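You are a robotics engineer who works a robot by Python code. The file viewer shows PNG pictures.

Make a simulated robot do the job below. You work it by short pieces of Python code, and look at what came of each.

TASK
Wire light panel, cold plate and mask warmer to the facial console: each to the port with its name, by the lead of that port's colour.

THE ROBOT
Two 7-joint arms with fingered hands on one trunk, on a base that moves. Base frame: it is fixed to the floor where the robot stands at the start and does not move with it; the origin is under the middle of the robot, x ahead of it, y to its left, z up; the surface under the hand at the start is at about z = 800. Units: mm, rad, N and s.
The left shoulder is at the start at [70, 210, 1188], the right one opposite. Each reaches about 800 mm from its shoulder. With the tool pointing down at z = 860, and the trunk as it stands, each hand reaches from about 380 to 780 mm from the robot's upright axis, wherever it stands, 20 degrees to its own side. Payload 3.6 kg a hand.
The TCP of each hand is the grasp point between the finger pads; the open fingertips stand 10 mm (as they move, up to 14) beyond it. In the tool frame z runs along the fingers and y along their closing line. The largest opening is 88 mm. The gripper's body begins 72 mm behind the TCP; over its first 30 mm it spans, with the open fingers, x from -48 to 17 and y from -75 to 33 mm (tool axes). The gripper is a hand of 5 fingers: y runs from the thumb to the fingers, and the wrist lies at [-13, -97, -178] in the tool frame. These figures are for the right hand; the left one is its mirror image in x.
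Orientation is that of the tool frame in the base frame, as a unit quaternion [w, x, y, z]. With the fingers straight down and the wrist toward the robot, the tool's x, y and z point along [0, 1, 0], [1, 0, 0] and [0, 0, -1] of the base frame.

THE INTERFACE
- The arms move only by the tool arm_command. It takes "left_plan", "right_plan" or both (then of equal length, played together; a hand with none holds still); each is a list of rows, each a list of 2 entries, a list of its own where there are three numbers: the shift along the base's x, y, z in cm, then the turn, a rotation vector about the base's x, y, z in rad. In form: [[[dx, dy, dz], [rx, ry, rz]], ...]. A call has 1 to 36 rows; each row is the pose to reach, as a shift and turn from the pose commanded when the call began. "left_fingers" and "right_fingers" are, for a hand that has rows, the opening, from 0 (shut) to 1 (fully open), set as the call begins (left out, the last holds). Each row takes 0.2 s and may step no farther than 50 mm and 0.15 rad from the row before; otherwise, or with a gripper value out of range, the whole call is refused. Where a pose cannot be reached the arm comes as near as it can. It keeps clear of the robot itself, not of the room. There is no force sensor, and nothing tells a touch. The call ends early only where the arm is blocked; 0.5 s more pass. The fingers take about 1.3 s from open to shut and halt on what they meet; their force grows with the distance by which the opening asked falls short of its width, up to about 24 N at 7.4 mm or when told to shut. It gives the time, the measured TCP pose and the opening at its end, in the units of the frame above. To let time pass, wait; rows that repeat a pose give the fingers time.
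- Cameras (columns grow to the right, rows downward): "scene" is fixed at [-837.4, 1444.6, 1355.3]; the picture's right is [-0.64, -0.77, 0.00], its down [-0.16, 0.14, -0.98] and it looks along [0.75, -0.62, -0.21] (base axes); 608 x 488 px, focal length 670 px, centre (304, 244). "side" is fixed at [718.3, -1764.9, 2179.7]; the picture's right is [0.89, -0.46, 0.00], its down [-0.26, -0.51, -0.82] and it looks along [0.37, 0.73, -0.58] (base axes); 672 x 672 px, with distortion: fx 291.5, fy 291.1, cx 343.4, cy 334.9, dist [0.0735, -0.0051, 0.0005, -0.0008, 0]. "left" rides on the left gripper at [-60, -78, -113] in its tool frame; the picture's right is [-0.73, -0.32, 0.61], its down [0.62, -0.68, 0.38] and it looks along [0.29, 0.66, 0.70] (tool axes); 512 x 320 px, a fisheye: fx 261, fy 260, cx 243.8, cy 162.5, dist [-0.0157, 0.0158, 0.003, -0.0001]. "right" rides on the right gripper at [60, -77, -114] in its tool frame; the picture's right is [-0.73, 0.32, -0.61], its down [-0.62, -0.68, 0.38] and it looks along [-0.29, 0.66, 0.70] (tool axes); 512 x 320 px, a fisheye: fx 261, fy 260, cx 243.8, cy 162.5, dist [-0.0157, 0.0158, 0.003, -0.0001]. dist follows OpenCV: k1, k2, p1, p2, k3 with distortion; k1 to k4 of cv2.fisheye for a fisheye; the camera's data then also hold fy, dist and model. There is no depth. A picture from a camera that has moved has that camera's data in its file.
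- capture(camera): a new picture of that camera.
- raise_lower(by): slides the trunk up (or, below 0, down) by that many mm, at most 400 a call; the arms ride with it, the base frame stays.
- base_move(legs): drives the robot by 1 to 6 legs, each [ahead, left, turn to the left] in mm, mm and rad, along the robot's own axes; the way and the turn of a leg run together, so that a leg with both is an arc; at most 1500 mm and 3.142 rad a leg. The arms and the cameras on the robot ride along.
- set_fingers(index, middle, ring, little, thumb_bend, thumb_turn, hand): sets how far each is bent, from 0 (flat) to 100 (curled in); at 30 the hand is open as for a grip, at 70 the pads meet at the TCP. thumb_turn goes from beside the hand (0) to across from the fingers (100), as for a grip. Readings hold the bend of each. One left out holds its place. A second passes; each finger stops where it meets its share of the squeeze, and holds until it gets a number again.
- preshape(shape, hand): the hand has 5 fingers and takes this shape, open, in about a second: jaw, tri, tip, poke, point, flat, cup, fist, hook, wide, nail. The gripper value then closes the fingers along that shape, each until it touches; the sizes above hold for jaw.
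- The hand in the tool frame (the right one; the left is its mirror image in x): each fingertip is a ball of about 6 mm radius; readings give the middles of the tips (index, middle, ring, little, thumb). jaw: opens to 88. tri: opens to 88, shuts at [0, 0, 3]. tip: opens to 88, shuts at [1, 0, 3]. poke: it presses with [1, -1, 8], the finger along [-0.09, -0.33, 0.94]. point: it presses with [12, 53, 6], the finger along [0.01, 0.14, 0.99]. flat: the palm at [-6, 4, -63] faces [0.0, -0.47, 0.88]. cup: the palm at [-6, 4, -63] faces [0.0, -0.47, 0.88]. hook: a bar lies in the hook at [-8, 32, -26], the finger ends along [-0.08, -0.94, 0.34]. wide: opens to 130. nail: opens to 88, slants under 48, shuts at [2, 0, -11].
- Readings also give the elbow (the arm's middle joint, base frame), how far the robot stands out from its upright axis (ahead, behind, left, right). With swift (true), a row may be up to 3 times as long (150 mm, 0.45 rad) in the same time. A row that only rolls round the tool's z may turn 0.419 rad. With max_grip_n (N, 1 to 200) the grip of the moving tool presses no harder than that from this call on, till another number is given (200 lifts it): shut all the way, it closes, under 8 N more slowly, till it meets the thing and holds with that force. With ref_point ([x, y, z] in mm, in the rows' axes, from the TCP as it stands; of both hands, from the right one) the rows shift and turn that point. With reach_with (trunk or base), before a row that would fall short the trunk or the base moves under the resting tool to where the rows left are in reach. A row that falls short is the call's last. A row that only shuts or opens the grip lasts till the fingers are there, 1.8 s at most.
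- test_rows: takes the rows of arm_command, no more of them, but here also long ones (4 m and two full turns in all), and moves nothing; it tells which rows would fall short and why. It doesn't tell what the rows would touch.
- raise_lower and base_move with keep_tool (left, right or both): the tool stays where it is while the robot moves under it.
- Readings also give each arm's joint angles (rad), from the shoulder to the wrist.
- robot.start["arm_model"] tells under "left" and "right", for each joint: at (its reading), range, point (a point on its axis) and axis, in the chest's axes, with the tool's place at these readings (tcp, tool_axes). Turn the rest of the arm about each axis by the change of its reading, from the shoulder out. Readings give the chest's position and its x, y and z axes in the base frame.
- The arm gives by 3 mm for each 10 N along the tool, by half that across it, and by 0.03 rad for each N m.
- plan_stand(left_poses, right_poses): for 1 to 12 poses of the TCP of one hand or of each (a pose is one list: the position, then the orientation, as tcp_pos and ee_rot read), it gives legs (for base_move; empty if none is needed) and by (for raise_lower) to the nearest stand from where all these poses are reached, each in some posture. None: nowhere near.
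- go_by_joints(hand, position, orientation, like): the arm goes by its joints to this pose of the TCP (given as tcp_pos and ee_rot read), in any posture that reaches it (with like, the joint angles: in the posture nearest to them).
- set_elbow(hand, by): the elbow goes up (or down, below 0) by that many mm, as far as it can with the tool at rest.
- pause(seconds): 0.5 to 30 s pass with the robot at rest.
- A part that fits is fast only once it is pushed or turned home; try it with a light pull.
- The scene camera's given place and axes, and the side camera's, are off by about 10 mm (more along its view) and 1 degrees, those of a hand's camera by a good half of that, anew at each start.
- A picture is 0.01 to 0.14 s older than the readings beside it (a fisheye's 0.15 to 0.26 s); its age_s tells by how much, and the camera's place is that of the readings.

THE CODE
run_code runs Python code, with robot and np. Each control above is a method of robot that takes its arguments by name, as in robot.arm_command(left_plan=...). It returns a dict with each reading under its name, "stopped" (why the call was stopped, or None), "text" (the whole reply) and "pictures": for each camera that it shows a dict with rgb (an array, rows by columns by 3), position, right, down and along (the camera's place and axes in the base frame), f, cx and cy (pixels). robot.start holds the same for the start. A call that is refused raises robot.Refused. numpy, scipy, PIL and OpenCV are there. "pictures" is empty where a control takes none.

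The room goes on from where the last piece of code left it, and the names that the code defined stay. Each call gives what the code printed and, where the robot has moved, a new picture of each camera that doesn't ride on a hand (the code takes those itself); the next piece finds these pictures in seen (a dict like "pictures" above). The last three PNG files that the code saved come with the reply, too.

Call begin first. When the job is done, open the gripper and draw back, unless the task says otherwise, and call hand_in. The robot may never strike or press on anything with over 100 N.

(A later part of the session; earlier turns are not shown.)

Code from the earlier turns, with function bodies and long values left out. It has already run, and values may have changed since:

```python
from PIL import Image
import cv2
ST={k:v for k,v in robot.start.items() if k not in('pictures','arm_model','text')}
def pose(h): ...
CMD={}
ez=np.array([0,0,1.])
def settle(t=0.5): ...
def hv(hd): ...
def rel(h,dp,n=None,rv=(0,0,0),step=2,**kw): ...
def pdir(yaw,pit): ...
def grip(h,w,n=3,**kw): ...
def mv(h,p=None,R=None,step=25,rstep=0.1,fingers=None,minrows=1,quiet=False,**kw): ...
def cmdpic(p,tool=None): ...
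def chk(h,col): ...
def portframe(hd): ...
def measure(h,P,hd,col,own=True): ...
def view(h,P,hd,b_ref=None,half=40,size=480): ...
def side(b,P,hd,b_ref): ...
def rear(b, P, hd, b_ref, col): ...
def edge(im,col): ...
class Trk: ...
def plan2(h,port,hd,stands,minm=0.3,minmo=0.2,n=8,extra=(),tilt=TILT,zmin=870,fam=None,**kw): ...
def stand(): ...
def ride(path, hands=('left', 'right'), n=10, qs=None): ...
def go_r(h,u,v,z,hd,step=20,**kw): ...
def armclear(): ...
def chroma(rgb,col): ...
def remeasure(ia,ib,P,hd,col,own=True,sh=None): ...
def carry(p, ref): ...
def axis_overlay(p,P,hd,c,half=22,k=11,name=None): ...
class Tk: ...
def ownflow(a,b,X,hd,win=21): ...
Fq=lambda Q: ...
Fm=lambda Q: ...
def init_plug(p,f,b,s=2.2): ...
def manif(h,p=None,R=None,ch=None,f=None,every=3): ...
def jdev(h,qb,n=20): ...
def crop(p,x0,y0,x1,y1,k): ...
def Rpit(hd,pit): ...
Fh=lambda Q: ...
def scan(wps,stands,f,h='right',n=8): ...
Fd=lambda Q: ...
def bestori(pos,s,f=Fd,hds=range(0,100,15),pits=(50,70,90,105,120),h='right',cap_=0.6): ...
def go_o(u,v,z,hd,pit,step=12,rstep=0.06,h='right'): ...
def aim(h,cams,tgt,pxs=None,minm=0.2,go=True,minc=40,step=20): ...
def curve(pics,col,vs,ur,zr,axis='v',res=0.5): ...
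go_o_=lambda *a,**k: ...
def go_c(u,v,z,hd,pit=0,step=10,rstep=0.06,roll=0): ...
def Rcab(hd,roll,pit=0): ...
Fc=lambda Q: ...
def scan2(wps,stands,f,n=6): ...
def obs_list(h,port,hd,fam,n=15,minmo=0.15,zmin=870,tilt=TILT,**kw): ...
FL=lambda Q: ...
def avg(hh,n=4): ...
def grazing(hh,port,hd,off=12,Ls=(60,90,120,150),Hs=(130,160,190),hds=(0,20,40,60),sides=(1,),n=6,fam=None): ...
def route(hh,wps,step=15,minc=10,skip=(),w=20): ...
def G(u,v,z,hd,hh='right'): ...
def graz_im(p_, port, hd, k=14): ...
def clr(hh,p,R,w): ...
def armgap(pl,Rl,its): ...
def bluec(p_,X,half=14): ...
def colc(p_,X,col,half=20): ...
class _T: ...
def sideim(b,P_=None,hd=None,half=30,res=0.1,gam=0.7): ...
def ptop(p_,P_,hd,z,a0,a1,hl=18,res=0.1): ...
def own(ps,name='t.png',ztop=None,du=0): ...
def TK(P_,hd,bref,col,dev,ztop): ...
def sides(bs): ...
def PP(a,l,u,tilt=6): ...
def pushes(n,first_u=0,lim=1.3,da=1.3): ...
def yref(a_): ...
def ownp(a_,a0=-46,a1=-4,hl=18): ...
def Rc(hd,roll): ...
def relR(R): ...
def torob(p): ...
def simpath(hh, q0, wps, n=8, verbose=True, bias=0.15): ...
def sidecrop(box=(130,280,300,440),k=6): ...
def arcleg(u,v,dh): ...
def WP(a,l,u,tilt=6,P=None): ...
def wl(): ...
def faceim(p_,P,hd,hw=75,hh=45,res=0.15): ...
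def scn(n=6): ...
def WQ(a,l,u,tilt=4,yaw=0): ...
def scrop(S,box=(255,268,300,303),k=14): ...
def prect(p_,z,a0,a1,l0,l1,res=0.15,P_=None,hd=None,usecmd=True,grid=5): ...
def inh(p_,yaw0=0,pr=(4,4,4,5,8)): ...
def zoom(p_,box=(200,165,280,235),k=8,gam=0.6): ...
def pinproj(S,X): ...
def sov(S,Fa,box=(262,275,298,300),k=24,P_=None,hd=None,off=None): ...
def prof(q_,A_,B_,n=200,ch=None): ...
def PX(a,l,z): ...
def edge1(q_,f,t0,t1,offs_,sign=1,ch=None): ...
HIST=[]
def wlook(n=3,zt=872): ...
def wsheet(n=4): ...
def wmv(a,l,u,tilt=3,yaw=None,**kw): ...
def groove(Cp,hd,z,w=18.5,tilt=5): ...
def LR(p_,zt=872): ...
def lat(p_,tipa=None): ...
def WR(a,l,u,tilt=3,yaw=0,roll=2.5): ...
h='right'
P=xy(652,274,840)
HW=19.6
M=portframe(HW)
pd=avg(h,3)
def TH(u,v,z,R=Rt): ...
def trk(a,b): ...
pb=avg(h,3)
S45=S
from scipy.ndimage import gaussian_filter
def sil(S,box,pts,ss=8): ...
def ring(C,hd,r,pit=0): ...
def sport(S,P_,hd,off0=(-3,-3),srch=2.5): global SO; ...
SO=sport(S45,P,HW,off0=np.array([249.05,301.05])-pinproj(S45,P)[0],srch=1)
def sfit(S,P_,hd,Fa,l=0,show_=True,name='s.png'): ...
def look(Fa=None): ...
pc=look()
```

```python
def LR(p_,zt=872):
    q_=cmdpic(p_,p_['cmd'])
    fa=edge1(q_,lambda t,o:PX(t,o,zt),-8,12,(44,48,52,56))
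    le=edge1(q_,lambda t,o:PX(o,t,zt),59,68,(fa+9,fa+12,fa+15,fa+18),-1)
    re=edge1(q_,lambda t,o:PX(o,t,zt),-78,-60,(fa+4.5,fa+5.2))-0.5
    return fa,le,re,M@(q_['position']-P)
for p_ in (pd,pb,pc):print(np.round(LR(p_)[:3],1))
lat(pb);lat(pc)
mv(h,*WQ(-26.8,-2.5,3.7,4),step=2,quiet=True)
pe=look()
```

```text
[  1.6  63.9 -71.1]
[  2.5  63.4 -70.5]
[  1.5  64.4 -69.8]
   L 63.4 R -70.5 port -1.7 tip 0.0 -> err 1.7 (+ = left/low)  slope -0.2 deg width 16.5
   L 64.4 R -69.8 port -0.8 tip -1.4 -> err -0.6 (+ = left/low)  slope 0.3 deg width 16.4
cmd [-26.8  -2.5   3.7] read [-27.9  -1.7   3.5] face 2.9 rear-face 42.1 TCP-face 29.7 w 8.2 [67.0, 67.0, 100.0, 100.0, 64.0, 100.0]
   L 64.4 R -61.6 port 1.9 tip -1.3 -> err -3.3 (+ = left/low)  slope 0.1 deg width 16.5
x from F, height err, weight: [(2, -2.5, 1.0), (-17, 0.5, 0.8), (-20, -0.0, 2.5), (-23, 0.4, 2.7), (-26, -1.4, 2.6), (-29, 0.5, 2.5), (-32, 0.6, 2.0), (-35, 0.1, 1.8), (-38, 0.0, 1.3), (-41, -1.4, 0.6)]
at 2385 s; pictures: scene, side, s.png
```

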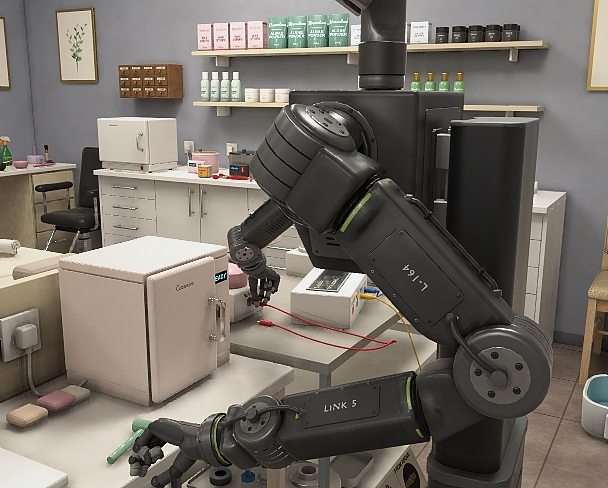

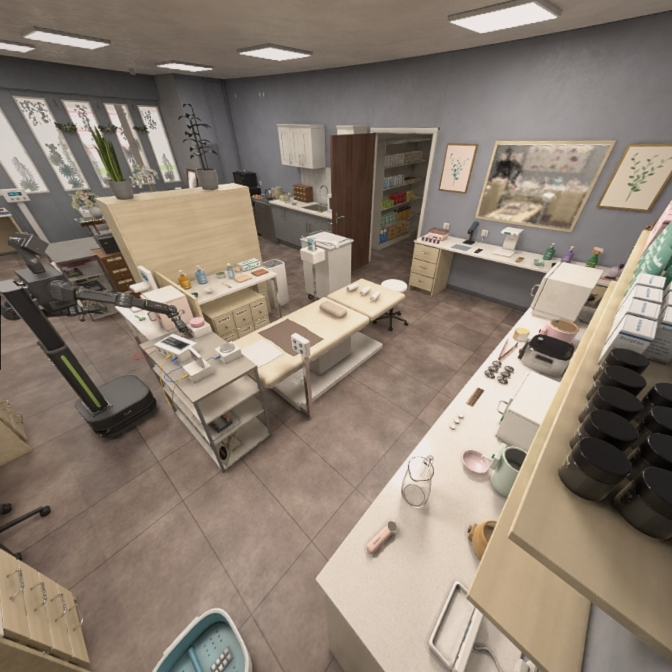

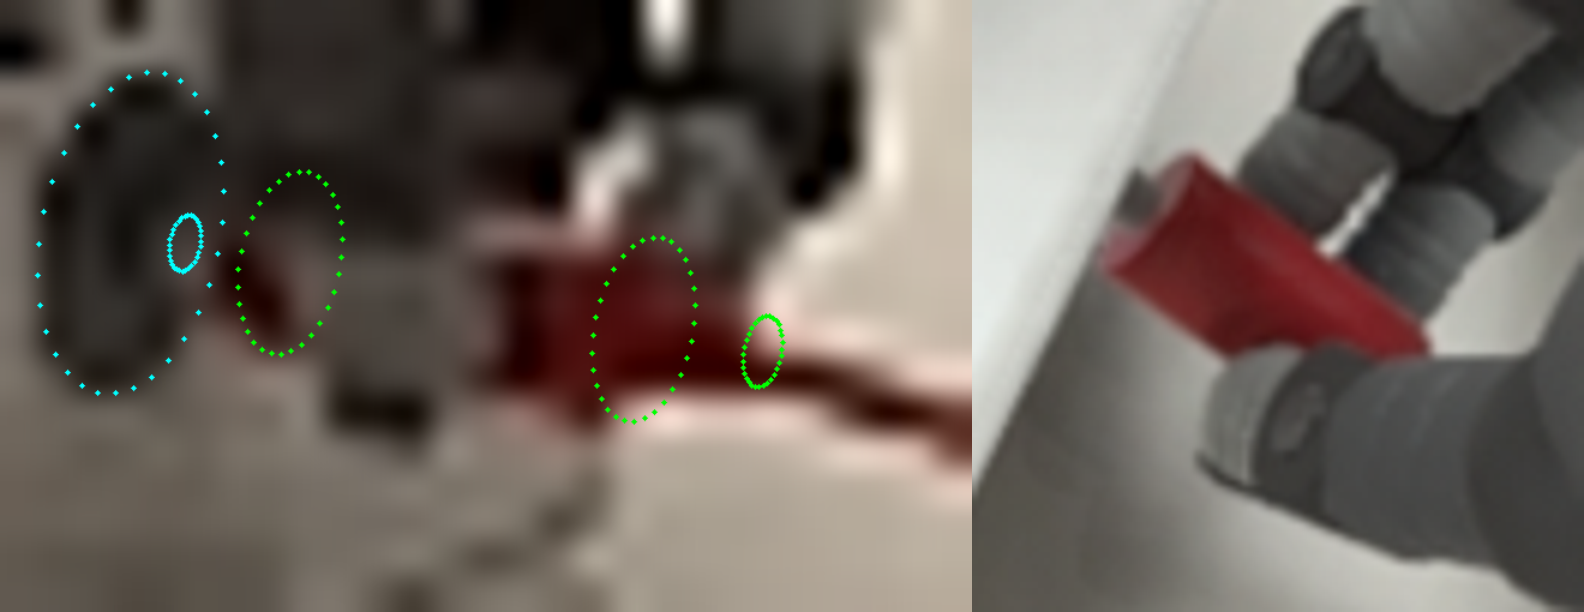

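```python
def qlook():
    p_=avg(h,2);p_['cmd']=CMD[h];p_['st']=dict(ST);HIST.append(p_);q_=cmdpic(p_);c=M@(CMD[h][0]-P)
    fa,le,re,_=LR(p_);ch=chroma(p_['rgb'],'red')
    ra=edge1(q_,lambda t,o:PX(t,c[1]+o,843),c[0]-22,c[0]-4,(-5,-6),1,ch)
    Rr=[edge1(q_,lambda t,o:PX(o,t,840),c[1]-14,c[1]-2,(c[0]+a_-1,c[0]+a_,c[0]+a_+1),1,ch)-c[1] for a_ in (-8,0,8)]
    print('cmd',c.round(1),'read',(M@(pose(h)[0]-P)).round(1),'face %.1f L %.1f rear-face %.1f TCP-face %.1f rear-TCP %.1f'%(fa,le,fa-ra,fa-c[0],ra-c[0]),'right edge',np.round(Rr,1),'w',ST[h+'_width']);return p_,fa-ra,fa
_,rf,fa0=qlook()
for a_ in (-25.2,-23.6,-22.2):
    mv(h,*WQ(a_,-2.3,3.7,4),step=1.6,quiet=True);p_,rf2,fa=qlook()
    if rf-rf2<0.4 and rf2<40:print('stalled');break
    rf=rf2
Image.fromarray(np.hstack([zoom(p_,(195,160,297,262),4,0.8) for p_ in HIST[-4:]])).save('t.png')
```

```text
cmd [-26.8  -2.5   3.7] read [-27.9  -1.7   3.5] face 2.9 L 64.5 rear-face 41.9 TCP-face 29.7 rear-TCP -12.2 right edge [-7.  -6.5 -7.3] w 8.2
cmd [-25.2  -2.3   3.7] read [-26.7  -2.    5.3] face 1.9 L 64.7 rear-face 39.9 TCP-face 27.1 rear-TCP -12.8 right edge [-7.4 -6.5 -7.2] w 8.2
cmd [-23.6  -2.3   3.7] read [-25.   -2.8   4.8] face 1.8 L 65.0 rear-face 38.8 TCP-face 25.4 rear-TCP -13.3 right edge [-6.8 -6.  -6.1] w 7.9
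cmd [-22.2  -2.3   3.7] read [-24.2  -3.7   5.4] face 2.6 L 65.0 rear-face 38.1 TCP-face 24.8 rear-TCP -13.3 right edge [-7.2 -5.9 -5.7] w 8.0
at 2387 s; pictures: scene, side, t.png
```

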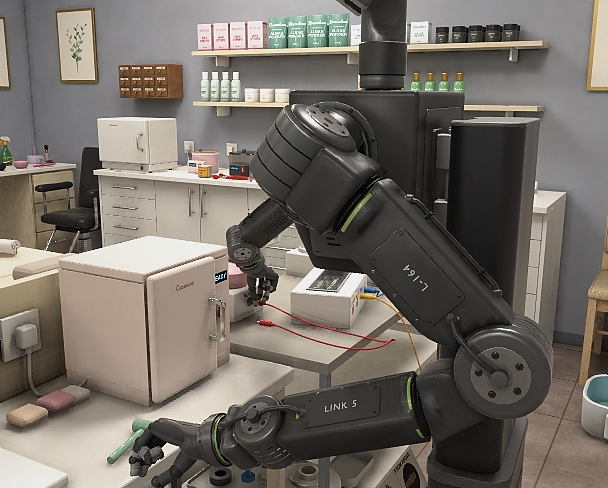

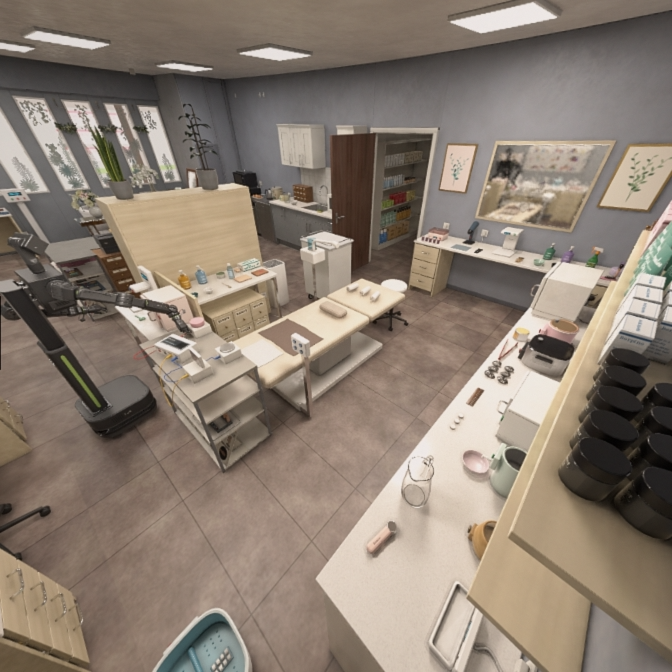

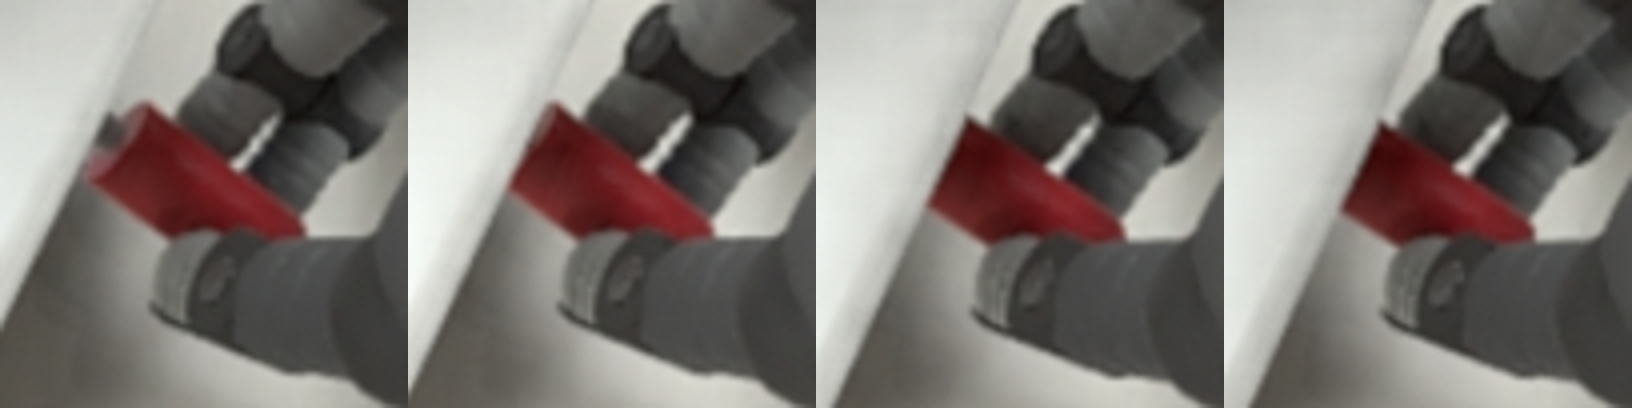

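```python
S=scn(8);ov=sfit(S,P,HW,-9.3)
Image.fromarray(np.vstack([ov,sfit(pe['S'],P,HW,-13,name=None)])).save('s.png')
wsheet(4)
```

```text
x from F, height err, weight: [(0, -3.4, 0.8), (-18, 2.5, 1.2), (-21, 1.7, 2.7), (-24, 0.7, 2.6), (-27, 0.7, 2.7), (-30, 2.1, 2.4), (-33, 2.0, 1.8), (-36, 2.1, 1.6), (-39, 1.9, 1.2)]
x from F, height err, weight: [(1, -2.5, 1.0), (-17, 0.5, 0.8), (-20, -0.0, 2.5), (-23, 0.4, 2.7), (-26, -1.4, 2.6), (-29, 0.5, 2.5), (-33, 0.6, 2.0), (-36, 0.1, 1.8), (-39, 0.0, 1.3)]
at 2387 s; pictures: s.png, t.png
```

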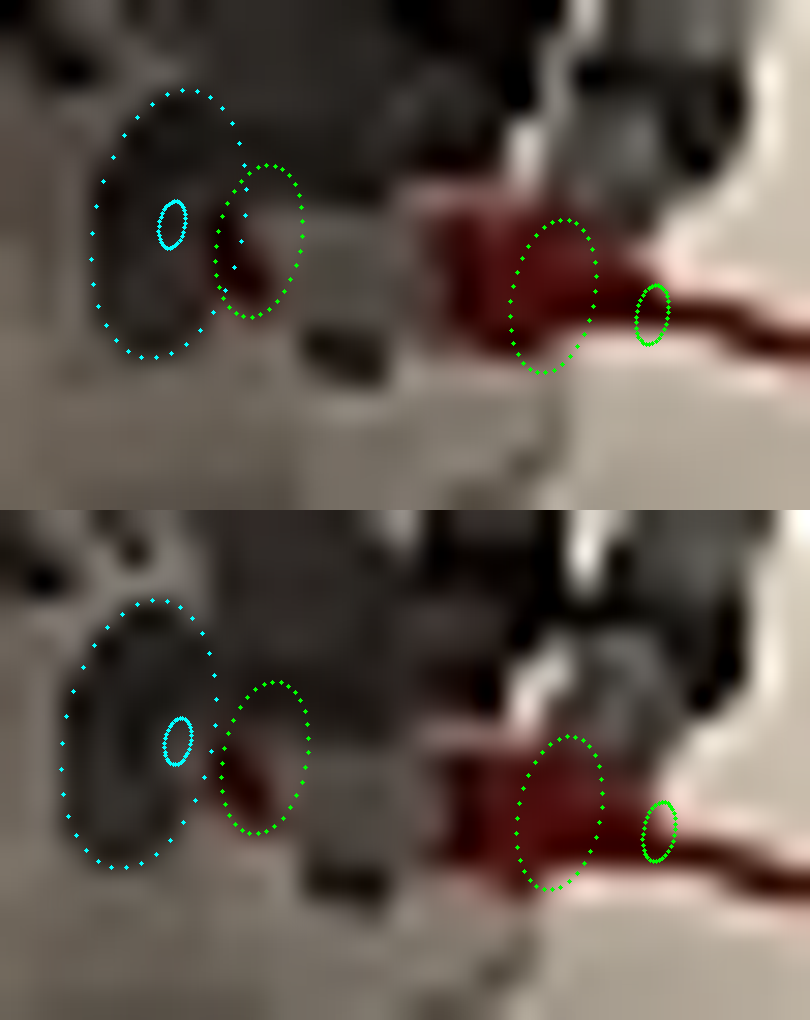

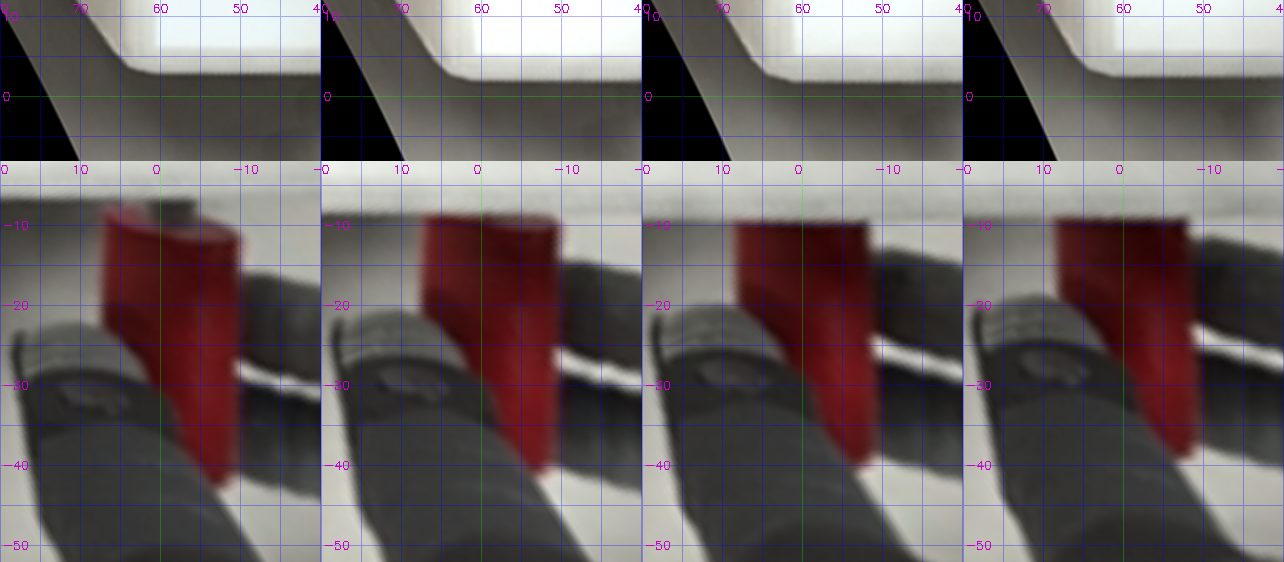

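```python
mv(h,*WQ(-21.6,-1.7,2.2,4),step=1.6,quiet=True);p_,rf,fa=qlook()
S=scn(6);o1=sfit(S,P,HW,-(rf-29),name=None)
mv(h,*WQ(-20.2,-1.7,2.0,4),step=1.6,quiet=True);p_,rf,fa=qlook()
S=scn(6);o2=sfit(S,P,HW,-(rf-29),name=None)
Image.fromarray(np.vstack([o1,o2])).save('s.png');wsheet(4)
```

```text
cmd [-21.6  -1.7   2.2] read [-23.3  -2.    3.2] face 3.6 L 65.9 rear-face 32.5 TCP-face 25.2 rear-TCP -7.3 right edge [-6.2 -4.8 -4.7] w 8.8
x from F, height err, weight: [(-2, -2.2, 1.1), (-5, -3.8, 0.7), (-24, 2.0, 1.5), (-27, 1.5, 2.9), (-30, 0.4, 2.5), (-33, 0.7, 2.7), (-36, 2.0, 2.4), (-39, 1.9, 1.8)]
cmd [-20.2  -1.7   2. ] read [-24.   -3.9   3.6] face 4.2 L 65.9 rear-face 31.4 TCP-face 24.4 rear-TCP -7.1 right edge [-5.8 -4.8 -5.3] w 8.7
x from F, height err, weight: [(-3, -2.8, 0.8), (-25, 1.2, 1.5), (-28, 0.2, 2.7), (-31, -0.6, 2.2), (-34, 0.5, 2.6), (-37, 1.0, 2.2), (-40, 1.2, 1.7)]
at 2388 s; pictures: scene, side, s.png, t.png
```

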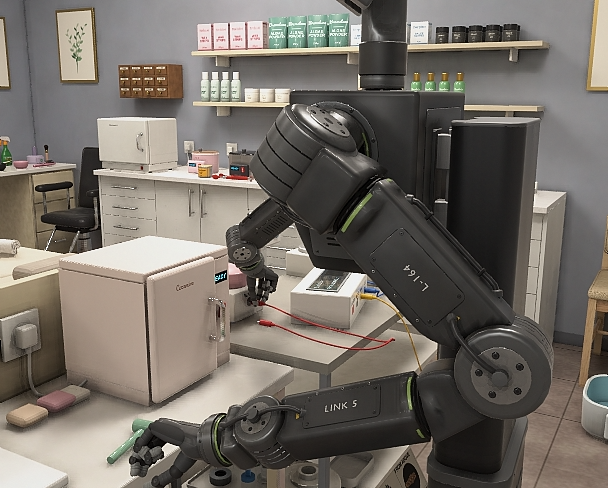

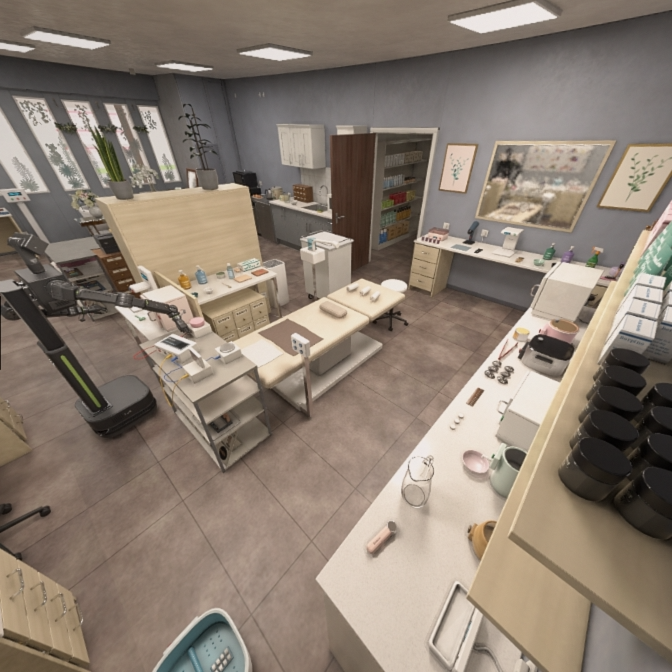

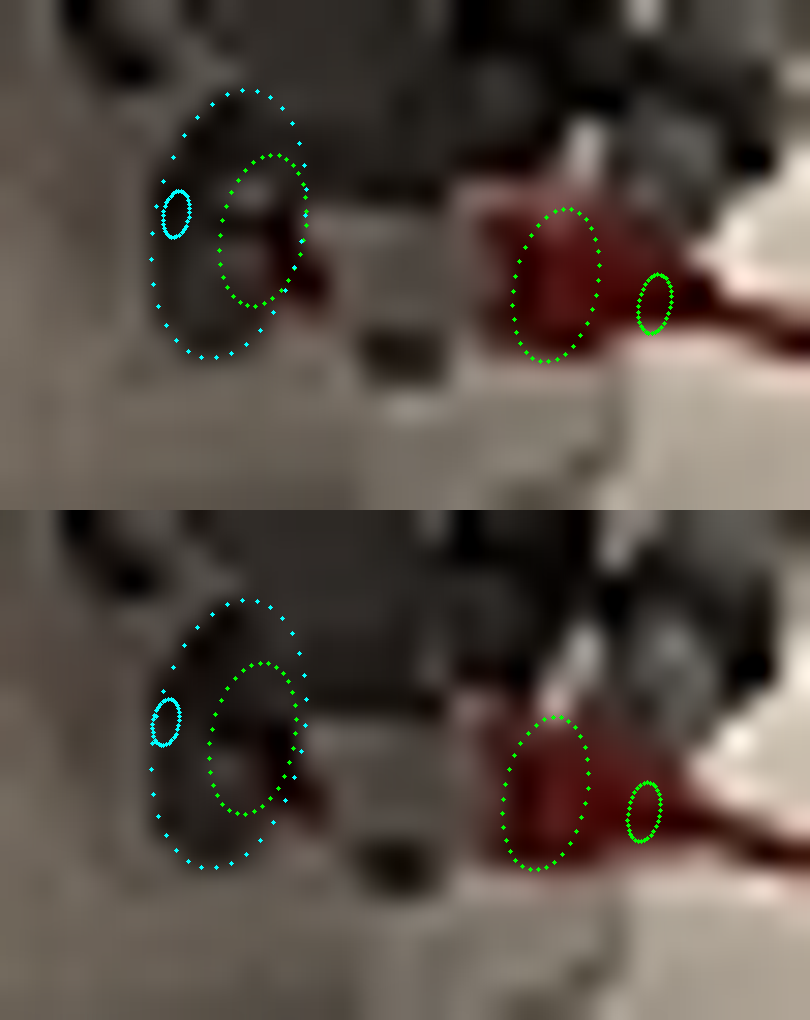

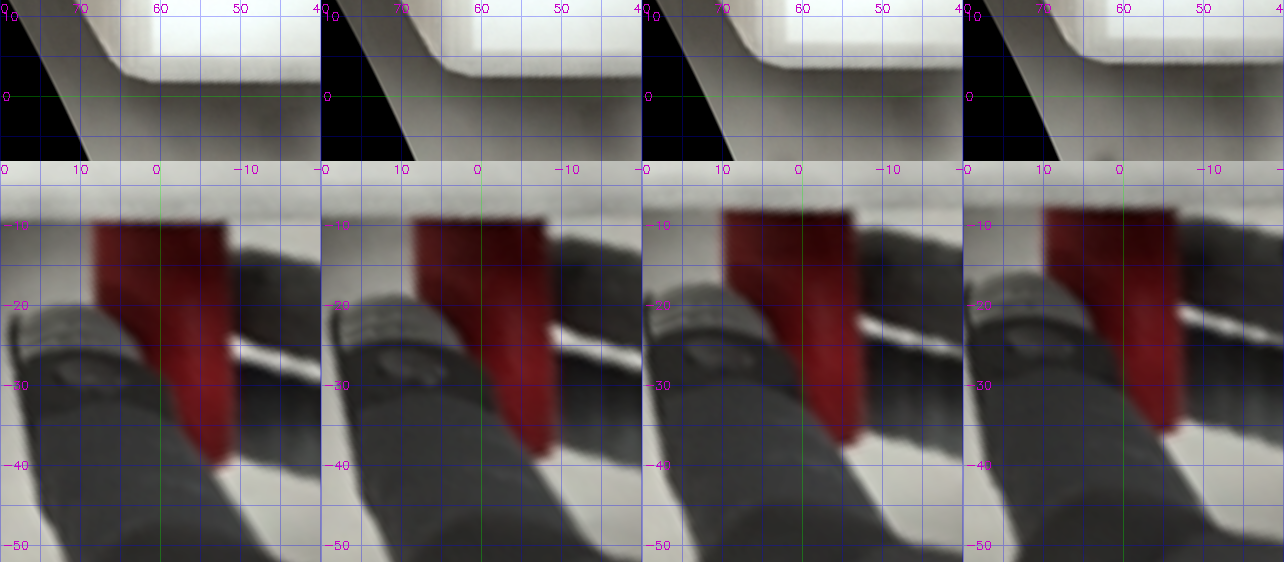

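```python
def qlook(p_=None):
    if p_ is None:p_=avg(h,2);p_['cmd']=CMD[h];p_['st']=dict(ST);HIST.append(p_)
    q_=cmdpic(p_);c=M@(p_['cmd'][0]-P)
    fa,le,re,_=LR(p_);ch=chroma(p_['rgb'],'red')
    Rr=[edge1(q_,lambda t,o:PX(o,t,840),c[1]-14,c[1]+2,(c[0]+a_-1,c[0]+a_,c[0]+a_+1),1,ch)-c[1] for a_ in (-6,1,8)]
    ra=edge1(q_,lambda t,o:PX(t,c[1]+o,840),c[0]-24,c[0]-6,(Rr[0]+1.6,Rr[0]+2.4),1,ch)
    print('cmd',c.round(1),'read',(M@(np.array(p_['st'][h+'_tcp_pos'])-P)).round(1),'face %.1f L %.1f rear-face %.1f TCP-face %.1f rear-TCP %.1f'%(fa,le,fa-ra,fa-c[0],ra-c[0]),'right edge',np.round(Rr,1),'w',p_['st'][h+'_width']);return p_,fa-ra,fa
for p_ in HIST[-6:]:qlook(p_)
mv(h,*WQ(-20.0,0.2,1.7,4),step=1.2,quiet=True);qlook()
mv(h,*WQ(-18.8,0.4,1.7,4),step=1.2,quiet=True);p_,rf,fa=qlook()
S=scn(6);o2=sfit(S,P,HW,-(rf-33.5));wsheet(4)
```

```text
cmd [-26.8  -2.5   3.7] read [-27.9  -1.7   3.5] face 2.9 L 64.5 rear-face 44.6 TCP-face 29.7 rear-TCP -15.0 right edge [-7.6 -7.1 -7.3] w 8.2
cmd [-25.2  -2.3   3.7] read [-26.7  -2.    5.3] face 1.9 L 64.7 rear-face 42.7 TCP-face 27.1 rear-TCP -15.6 right edge [-7.6 -6.8 -7.2] w 8.2
cmd [-23.6  -2.3   3.7] read [-25.   -2.8   4.8] face 1.8 L 65.0 rear-face 41.1 TCP-face 25.4 rear-TCP -15.7 right edge [-6.8 -6.2 -6. ] w 7.9
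cmd [-22.2  -2.3   3.7] read [-24.2  -3.7   5.4] face 2.6 L 65.0 rear-face 41.2 TCP-face 24.8 rear-TCP -16.4 right edge [-7.4 -6.2 -5.8] w 8.0
cmd [-21.6  -1.7   2.2] read [-23.3  -2.    3.2] face 3.6 L 65.9 rear-face 40.7 TCP-face 25.2 rear-TCP -15.5 right edge [-6.4 -5.  -4.7] w 8.8
cmd [-20.2  -1.7   2. ] read [-24.   -3.9   3.6] face 4.2 L 65.9 rear-face 39.8 TCP-face 24.4 rear-TCP -15.4 right edge [-6.  -4.8 -5.2] w 8.7
cmd [-20.    0.2   1.7] read [-22.7  -0.9   3.2] face 3.2 L 63.4 rear-face 38.2 TCP-face 23.2 rear-TCP -15.0 right edge [-5.2 -4.4 -5.5] w 8.0
cmd [-18.8   0.4   1.7] read [-21.8  -0.8   4.2] face 4.8 L 66.0 rear-face 37.9 TCP-face 23.6 rear-TCP -14.3 right edge [-5.6 -4.7 -4.9] w 8.2
x from F, height err, weight: [(2, -3.8, 0.6), (-17, 3.9, 0.5), (-20, 0.5, 1.8), (-23, -0.3, 2.9), (-26, -1.2, 2.2), (-29, -1.2, 2.6), (-32, -0.3, 2.4), (-35, -0.4, 1.9), (-38, -0.8, 1.7)]
at 2390 s; pictures: scene, side, s.png, t.png
```

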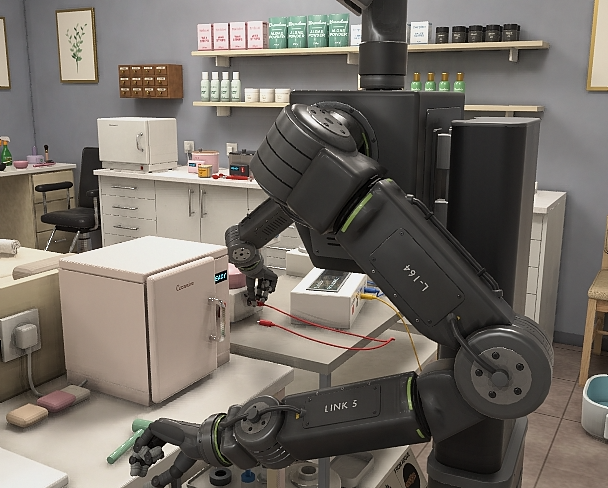

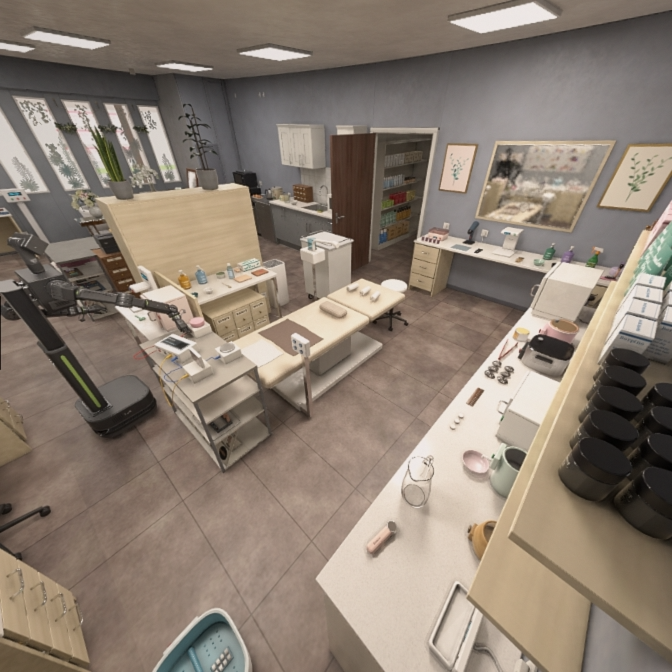

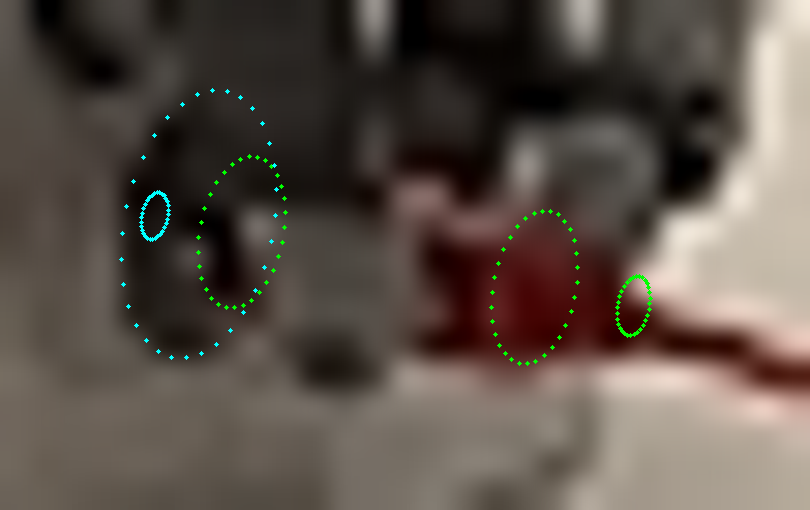

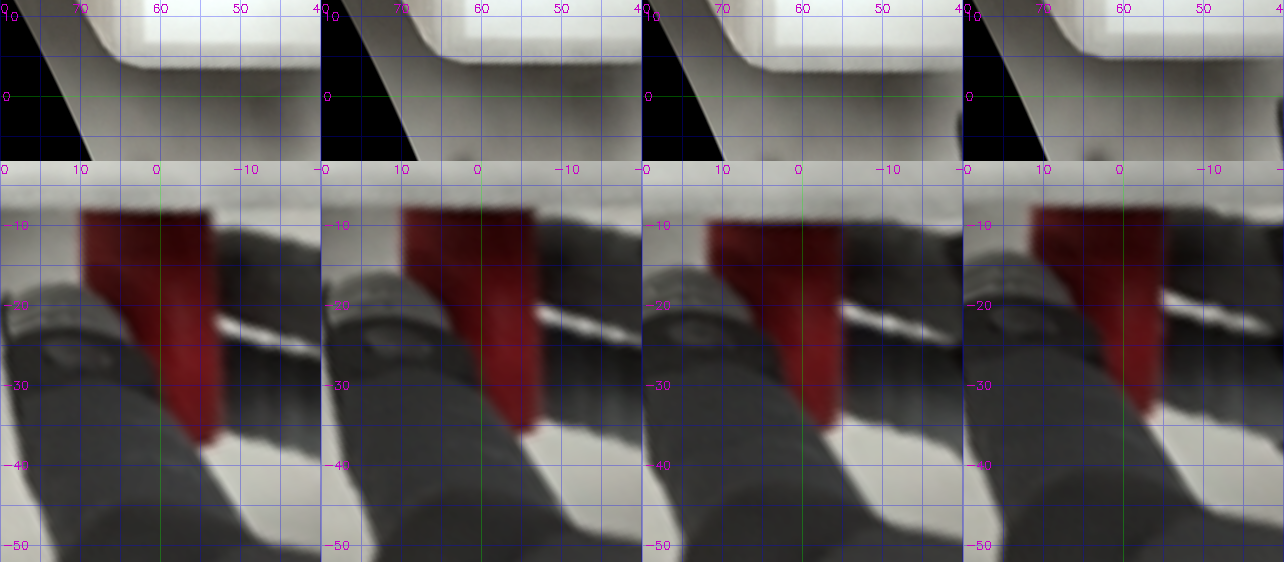

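```python
mv(h,*WQ(-21.3,-0.3,2.2,4),step=1.3,quiet=True)
grip(h,19,n=3);settle();p_,rf,fa=qlook()
S=scn(6);o2=sfit(S,P,HW,-(rf-33));wsheet(2)
```

```text
grip 18.8 [62.0, 62.0, 95.0, 96.0, 62.0, 100.0] [8.0, 15.1, 3.4] [-6.8, 14.3, 2.9] [0.0, -16.6, 3.1]
cmd [-21.3  -0.3   2.2] read [-23.7  -2.4   3.6] face 1.1 L 64.7 rear-face 38.5 TCP-face 22.4 rear-TCP -16.0 right edge [-4.8 -5.2 -5.8] w 18.8
x from F, height err, weight: [(-16, -1.9, 0.9), (-19, -2.1, 2.1), (-22, -2.3, 2.4), (-25, -2.4, 2.5), (-28, -1.9, 2.9), (-31, -1.0, 2.3), (-34, -0.6, 2.2), (-37, -1.4, 1.6), (-40, -1.6, 1.0)]
at 2393 s; pictures: scene, side, s.png, t.png
```

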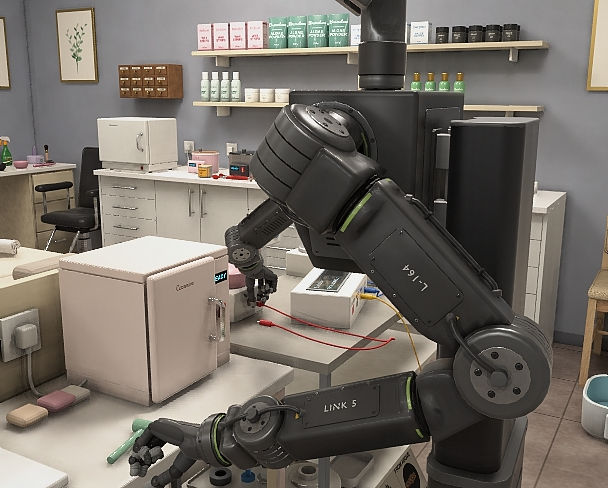

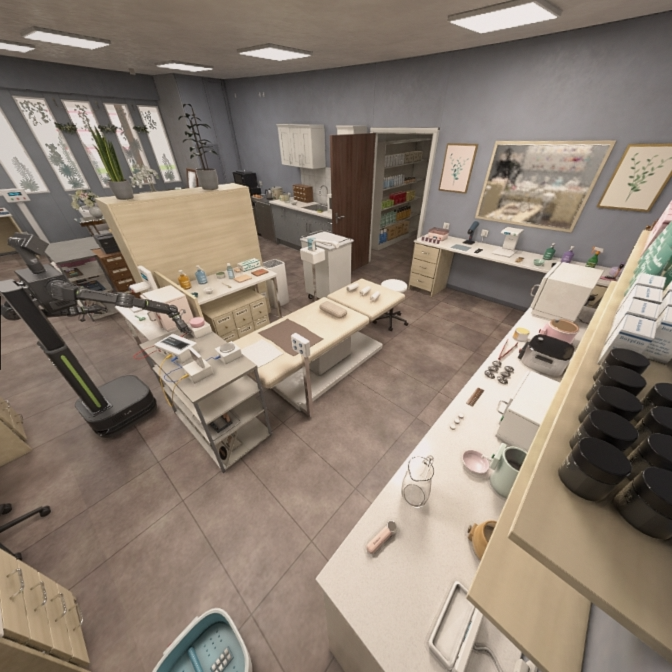

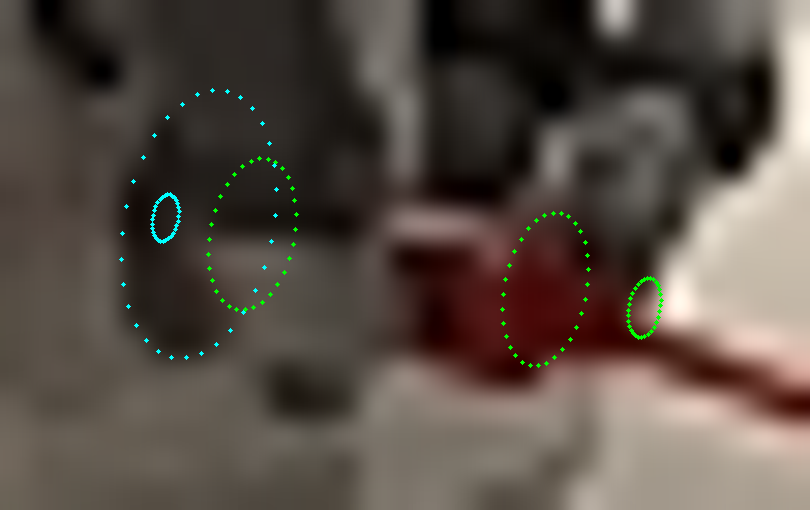

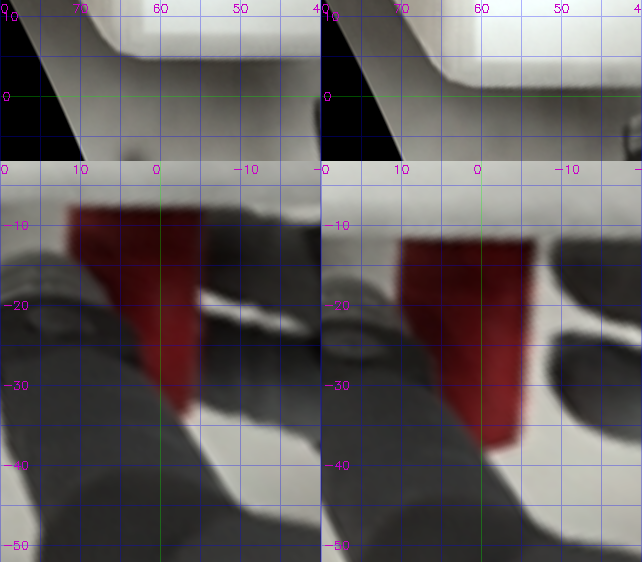

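```python
mv(h,*WQ(-22,-0.3,-0.7,6),step=1.5,quiet=True);settle();qlook()
S=scn(6);o1=sfit(S,P,HW,-5.5,name=None)
Image.fromarray(o1).save('s.png');wsheet(2)
```

```text
cmd [-22.   -0.3  -0.7] read [-23.1   0.6  -0.6] face 0.8 L 63.9 rear-face 38.5 TCP-face 22.8 rear-TCP -15.7 right edge [-6.3 -6.4 -7.6] w 18.8
x from F, height err, weight: [(-13, 3.0, 0.7), (-16, -3.3, 1.4), (-19, -2.3, 2.2), (-22, -2.2, 2.3), (-25, -2.3, 2.5), (-28, -1.6, 3.0), (-31, -1.5, 2.2), (-34, -1.4, 1.9), (-37, -1.8, 1.5), (-40, -1.7, 1.2)]
at 2394 s; pictures: scene, side, s.png, t.png
```

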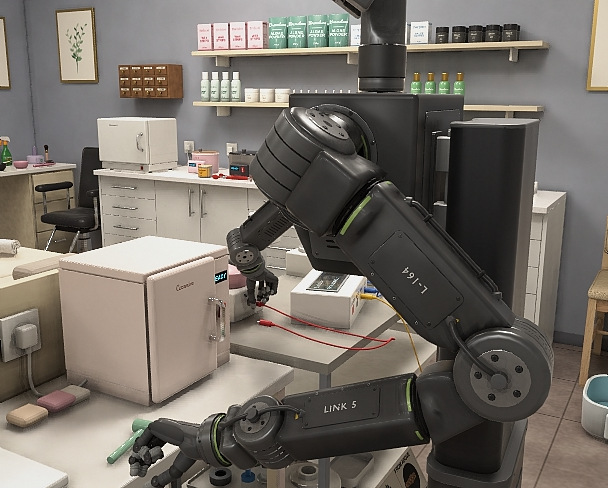

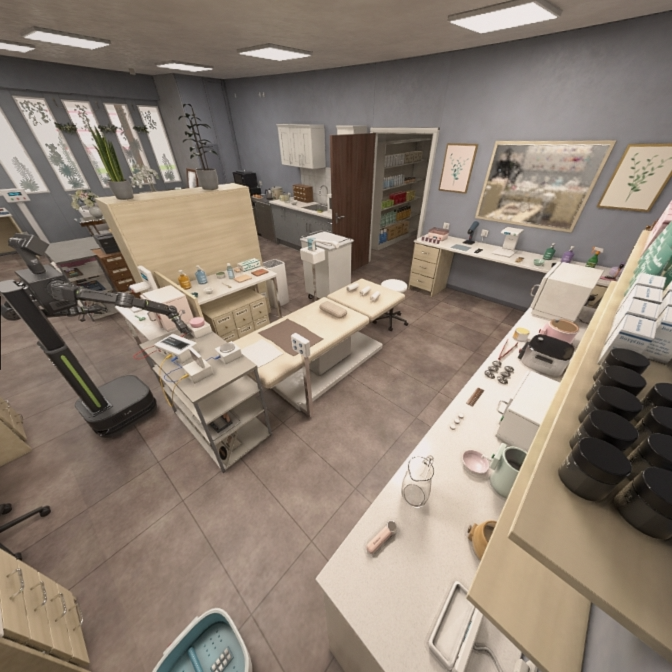

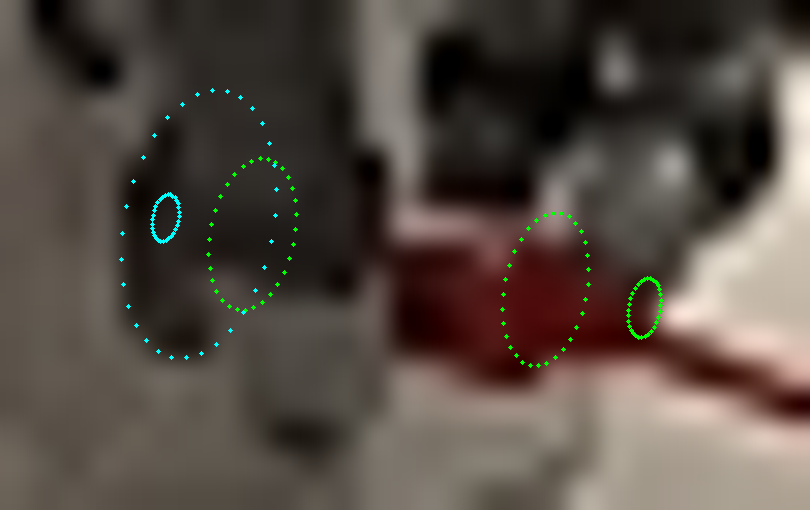

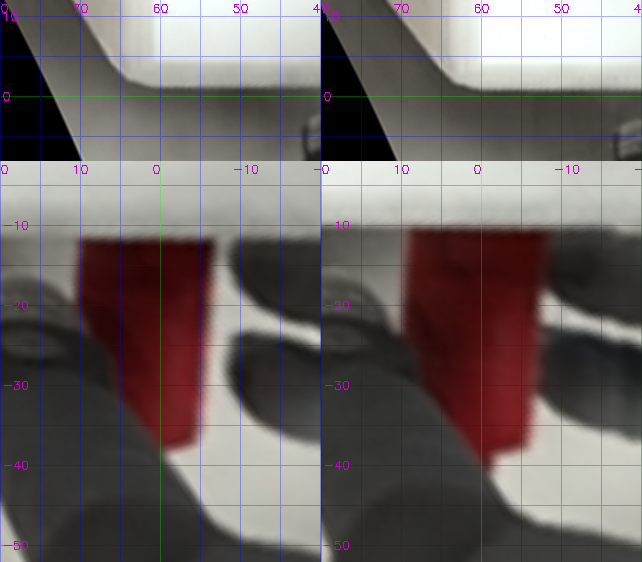

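```python
mv(h,*WQ(-22,-1.2,0.6,6),step=1.5,quiet=True)
grip(h,0,n=6,max_grip_n=14);qlook()
rel(h,[0,0,0],n=2,max_grip_n=19);p_,rf0,fa0=qlook()
for a_ in (-20.7,-19.4,-18.1):
    mv(h,*WQ(a_,-1.0,0.6,6),step=1.3,quiet=True);p_,rf,fa=qlook()
S=scn(6);o1=sfit(S,P,HW,-(rf-33));wsheet(4)
```

```text
grip 9.0 [66.0, 67.0, 100.0, 100.0, 66.0, 100.0] [7.6, 9.9, 3.2] [-7.0, 10.4, 2.9] [-0.4, -11.4, 2.4]
cmd [-22.   -1.2   0.6] read [-22.5   0.2   0.3] face 1.3 L 63.6 rear-face 39.2 TCP-face 23.3 rear-TCP -15.9 right edge [-8.8 -9.  -8.5] w 9.0
cmd [-22.   -1.2   0.6] read [-22.8  -0.    0.6] face 1.7 L 64.2 rear-face 38.6 TCP-face 23.7 rear-TCP -14.9 right edge [-9.7 -9.3 -8.4] w 6.7
cmd [-20.7  -1.    0.6] read [-22.9   0.2   0.7] face 3.0 L 63.9 rear-face 38.7 TCP-face 23.7 rear-TCP -15.0 right edge [-9.3 -8.1 -8.4] w 6.7
cmd [-19.4  -1.    0.6] read [-23.5  -0.7   1.8] face 4.2 L 64.5 rear-face 39.2 TCP-face 23.6 rear-TCP -15.7 right edge [-8.6 -8.1 -7.7] w 7.0
cmd [-18.1  -1.    0.6] read [-23.   -0.9   1.2] face 4.9 L 64.3 rear-face 38.7 TCP-face 23.0 rear-TCP -15.8 right edge [-8.5 -8.1 -8.3] w 7.0
x from F, height err, weight: [(-18, 1.4, 0.7), (-22, 0.8, 2.3), (-25, 0.1, 2.7), (-28, -0.2, 2.3), (-31, 0.8, 2.7), (-34, 0.5, 2.1), (-37, 1.1, 1.5), (-40, 1.2, 1.3)]
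at 2400 s; pictures: scene, side, s.png, t.png
```

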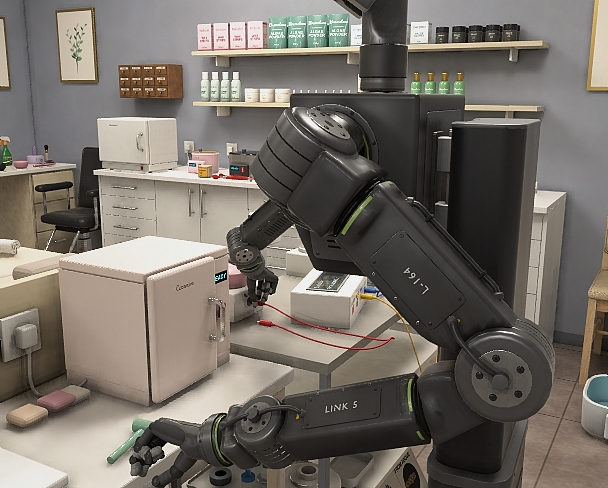

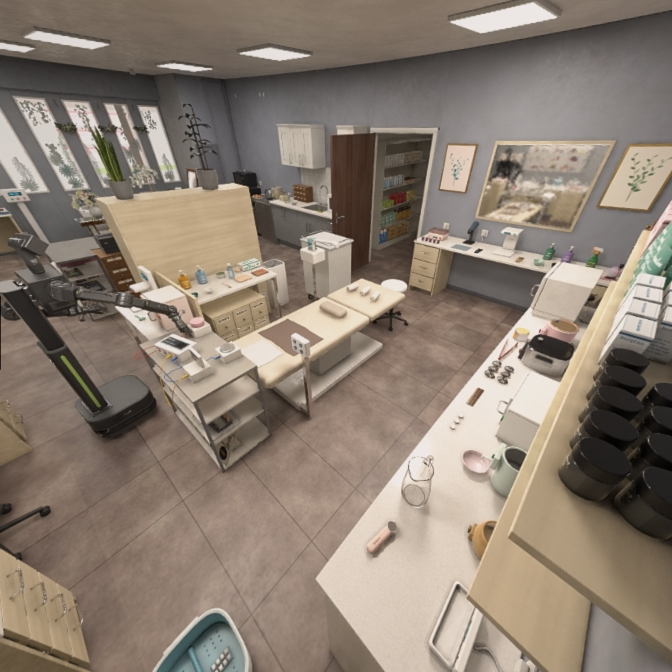

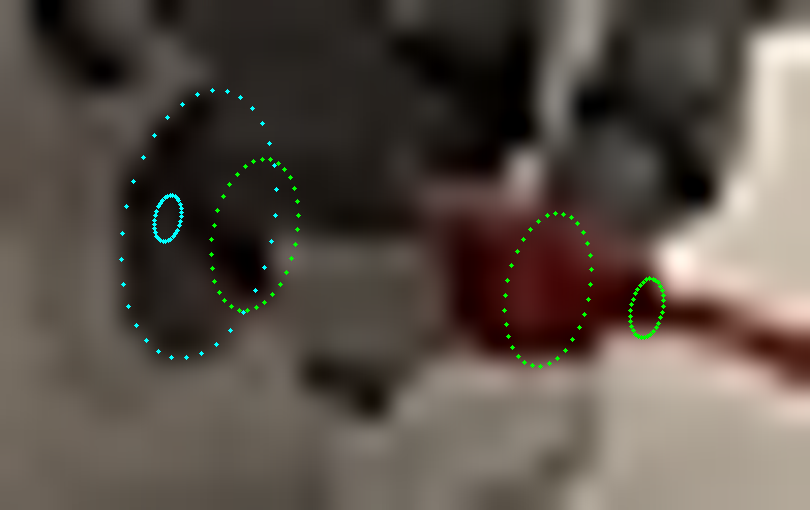

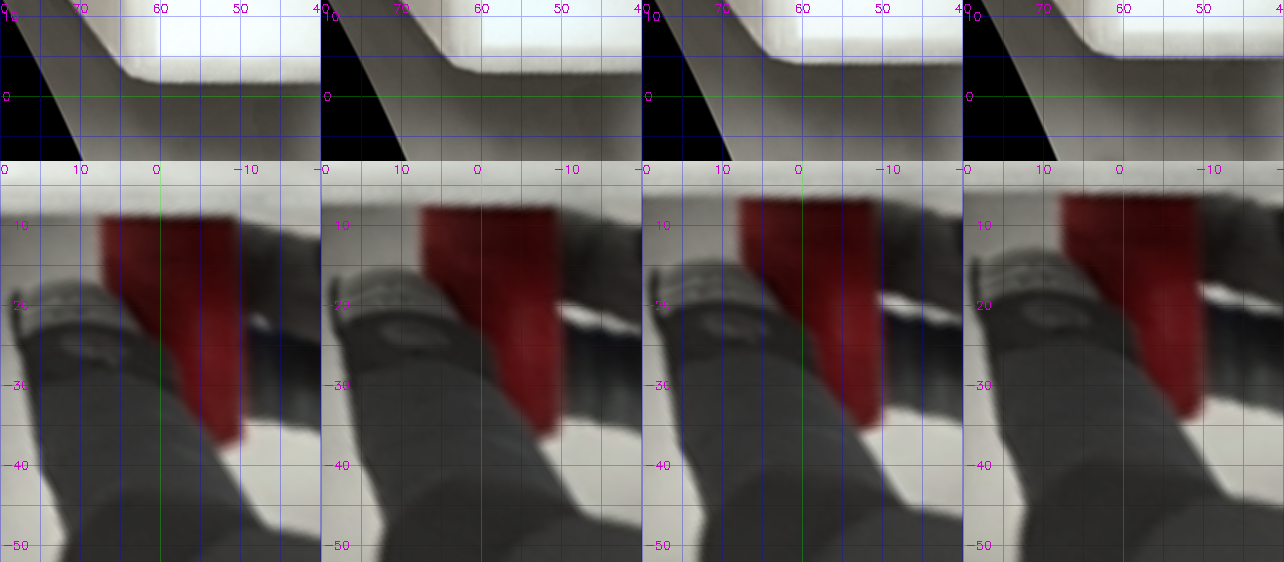

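```python
for a_ in (-16.8,-15.5,-14.2,-12.9):
    mv(h,*WQ(a_,-0.5,0.2,6),step=1.3,quiet=True);p_,rf,fa=qlook()
    rd=(M@(pose(h)[0]-P))[0]
    if rf<35.5 or rd>-19.5:break
S=scn(6);o1=sfit(S,P,HW,-(rf-33));wsheet(4)
```

```text
cmd [-16.8  -0.5   0.2] read [-20.7  -1.    0.4] face 5.0 L 65.4 rear-face 37.4 TCP-face 21.8 rear-TCP -15.6 right edge [-8.9 -7.6 -6.9] w 7.0
cmd [-15.5  -0.5   0.2] read [-20.   -1.2   1.4] face 5.6 L 65.5 rear-face 37.4 TCP-face 21.1 rear-TCP -16.3 right edge [-8.9 -7.6 -7.3] w 7.0
!! None err 5.4 {}
cmd [-14.2  -0.5   0.2] read [-19.4  -0.9   1.2] face 5.8 L 65.0 rear-face 36.3 TCP-face 20.0 rear-TCP -16.3 right edge [-8.9 -7.6 -8.1] w 7.0
x from F, height err, weight: [(1, -4.2, 0.6), (-21, 1.5, 1.6), (-24, -0.0, 3.0), (-27, -1.2, 2.4), (-30, 0.1, 2.8), (-33, -0.4, 2.4), (-36, 0.1, 1.6), (-39, 0.4, 1.6)]
at 2402 s; pictures: scene, side, s.png, t.png
```

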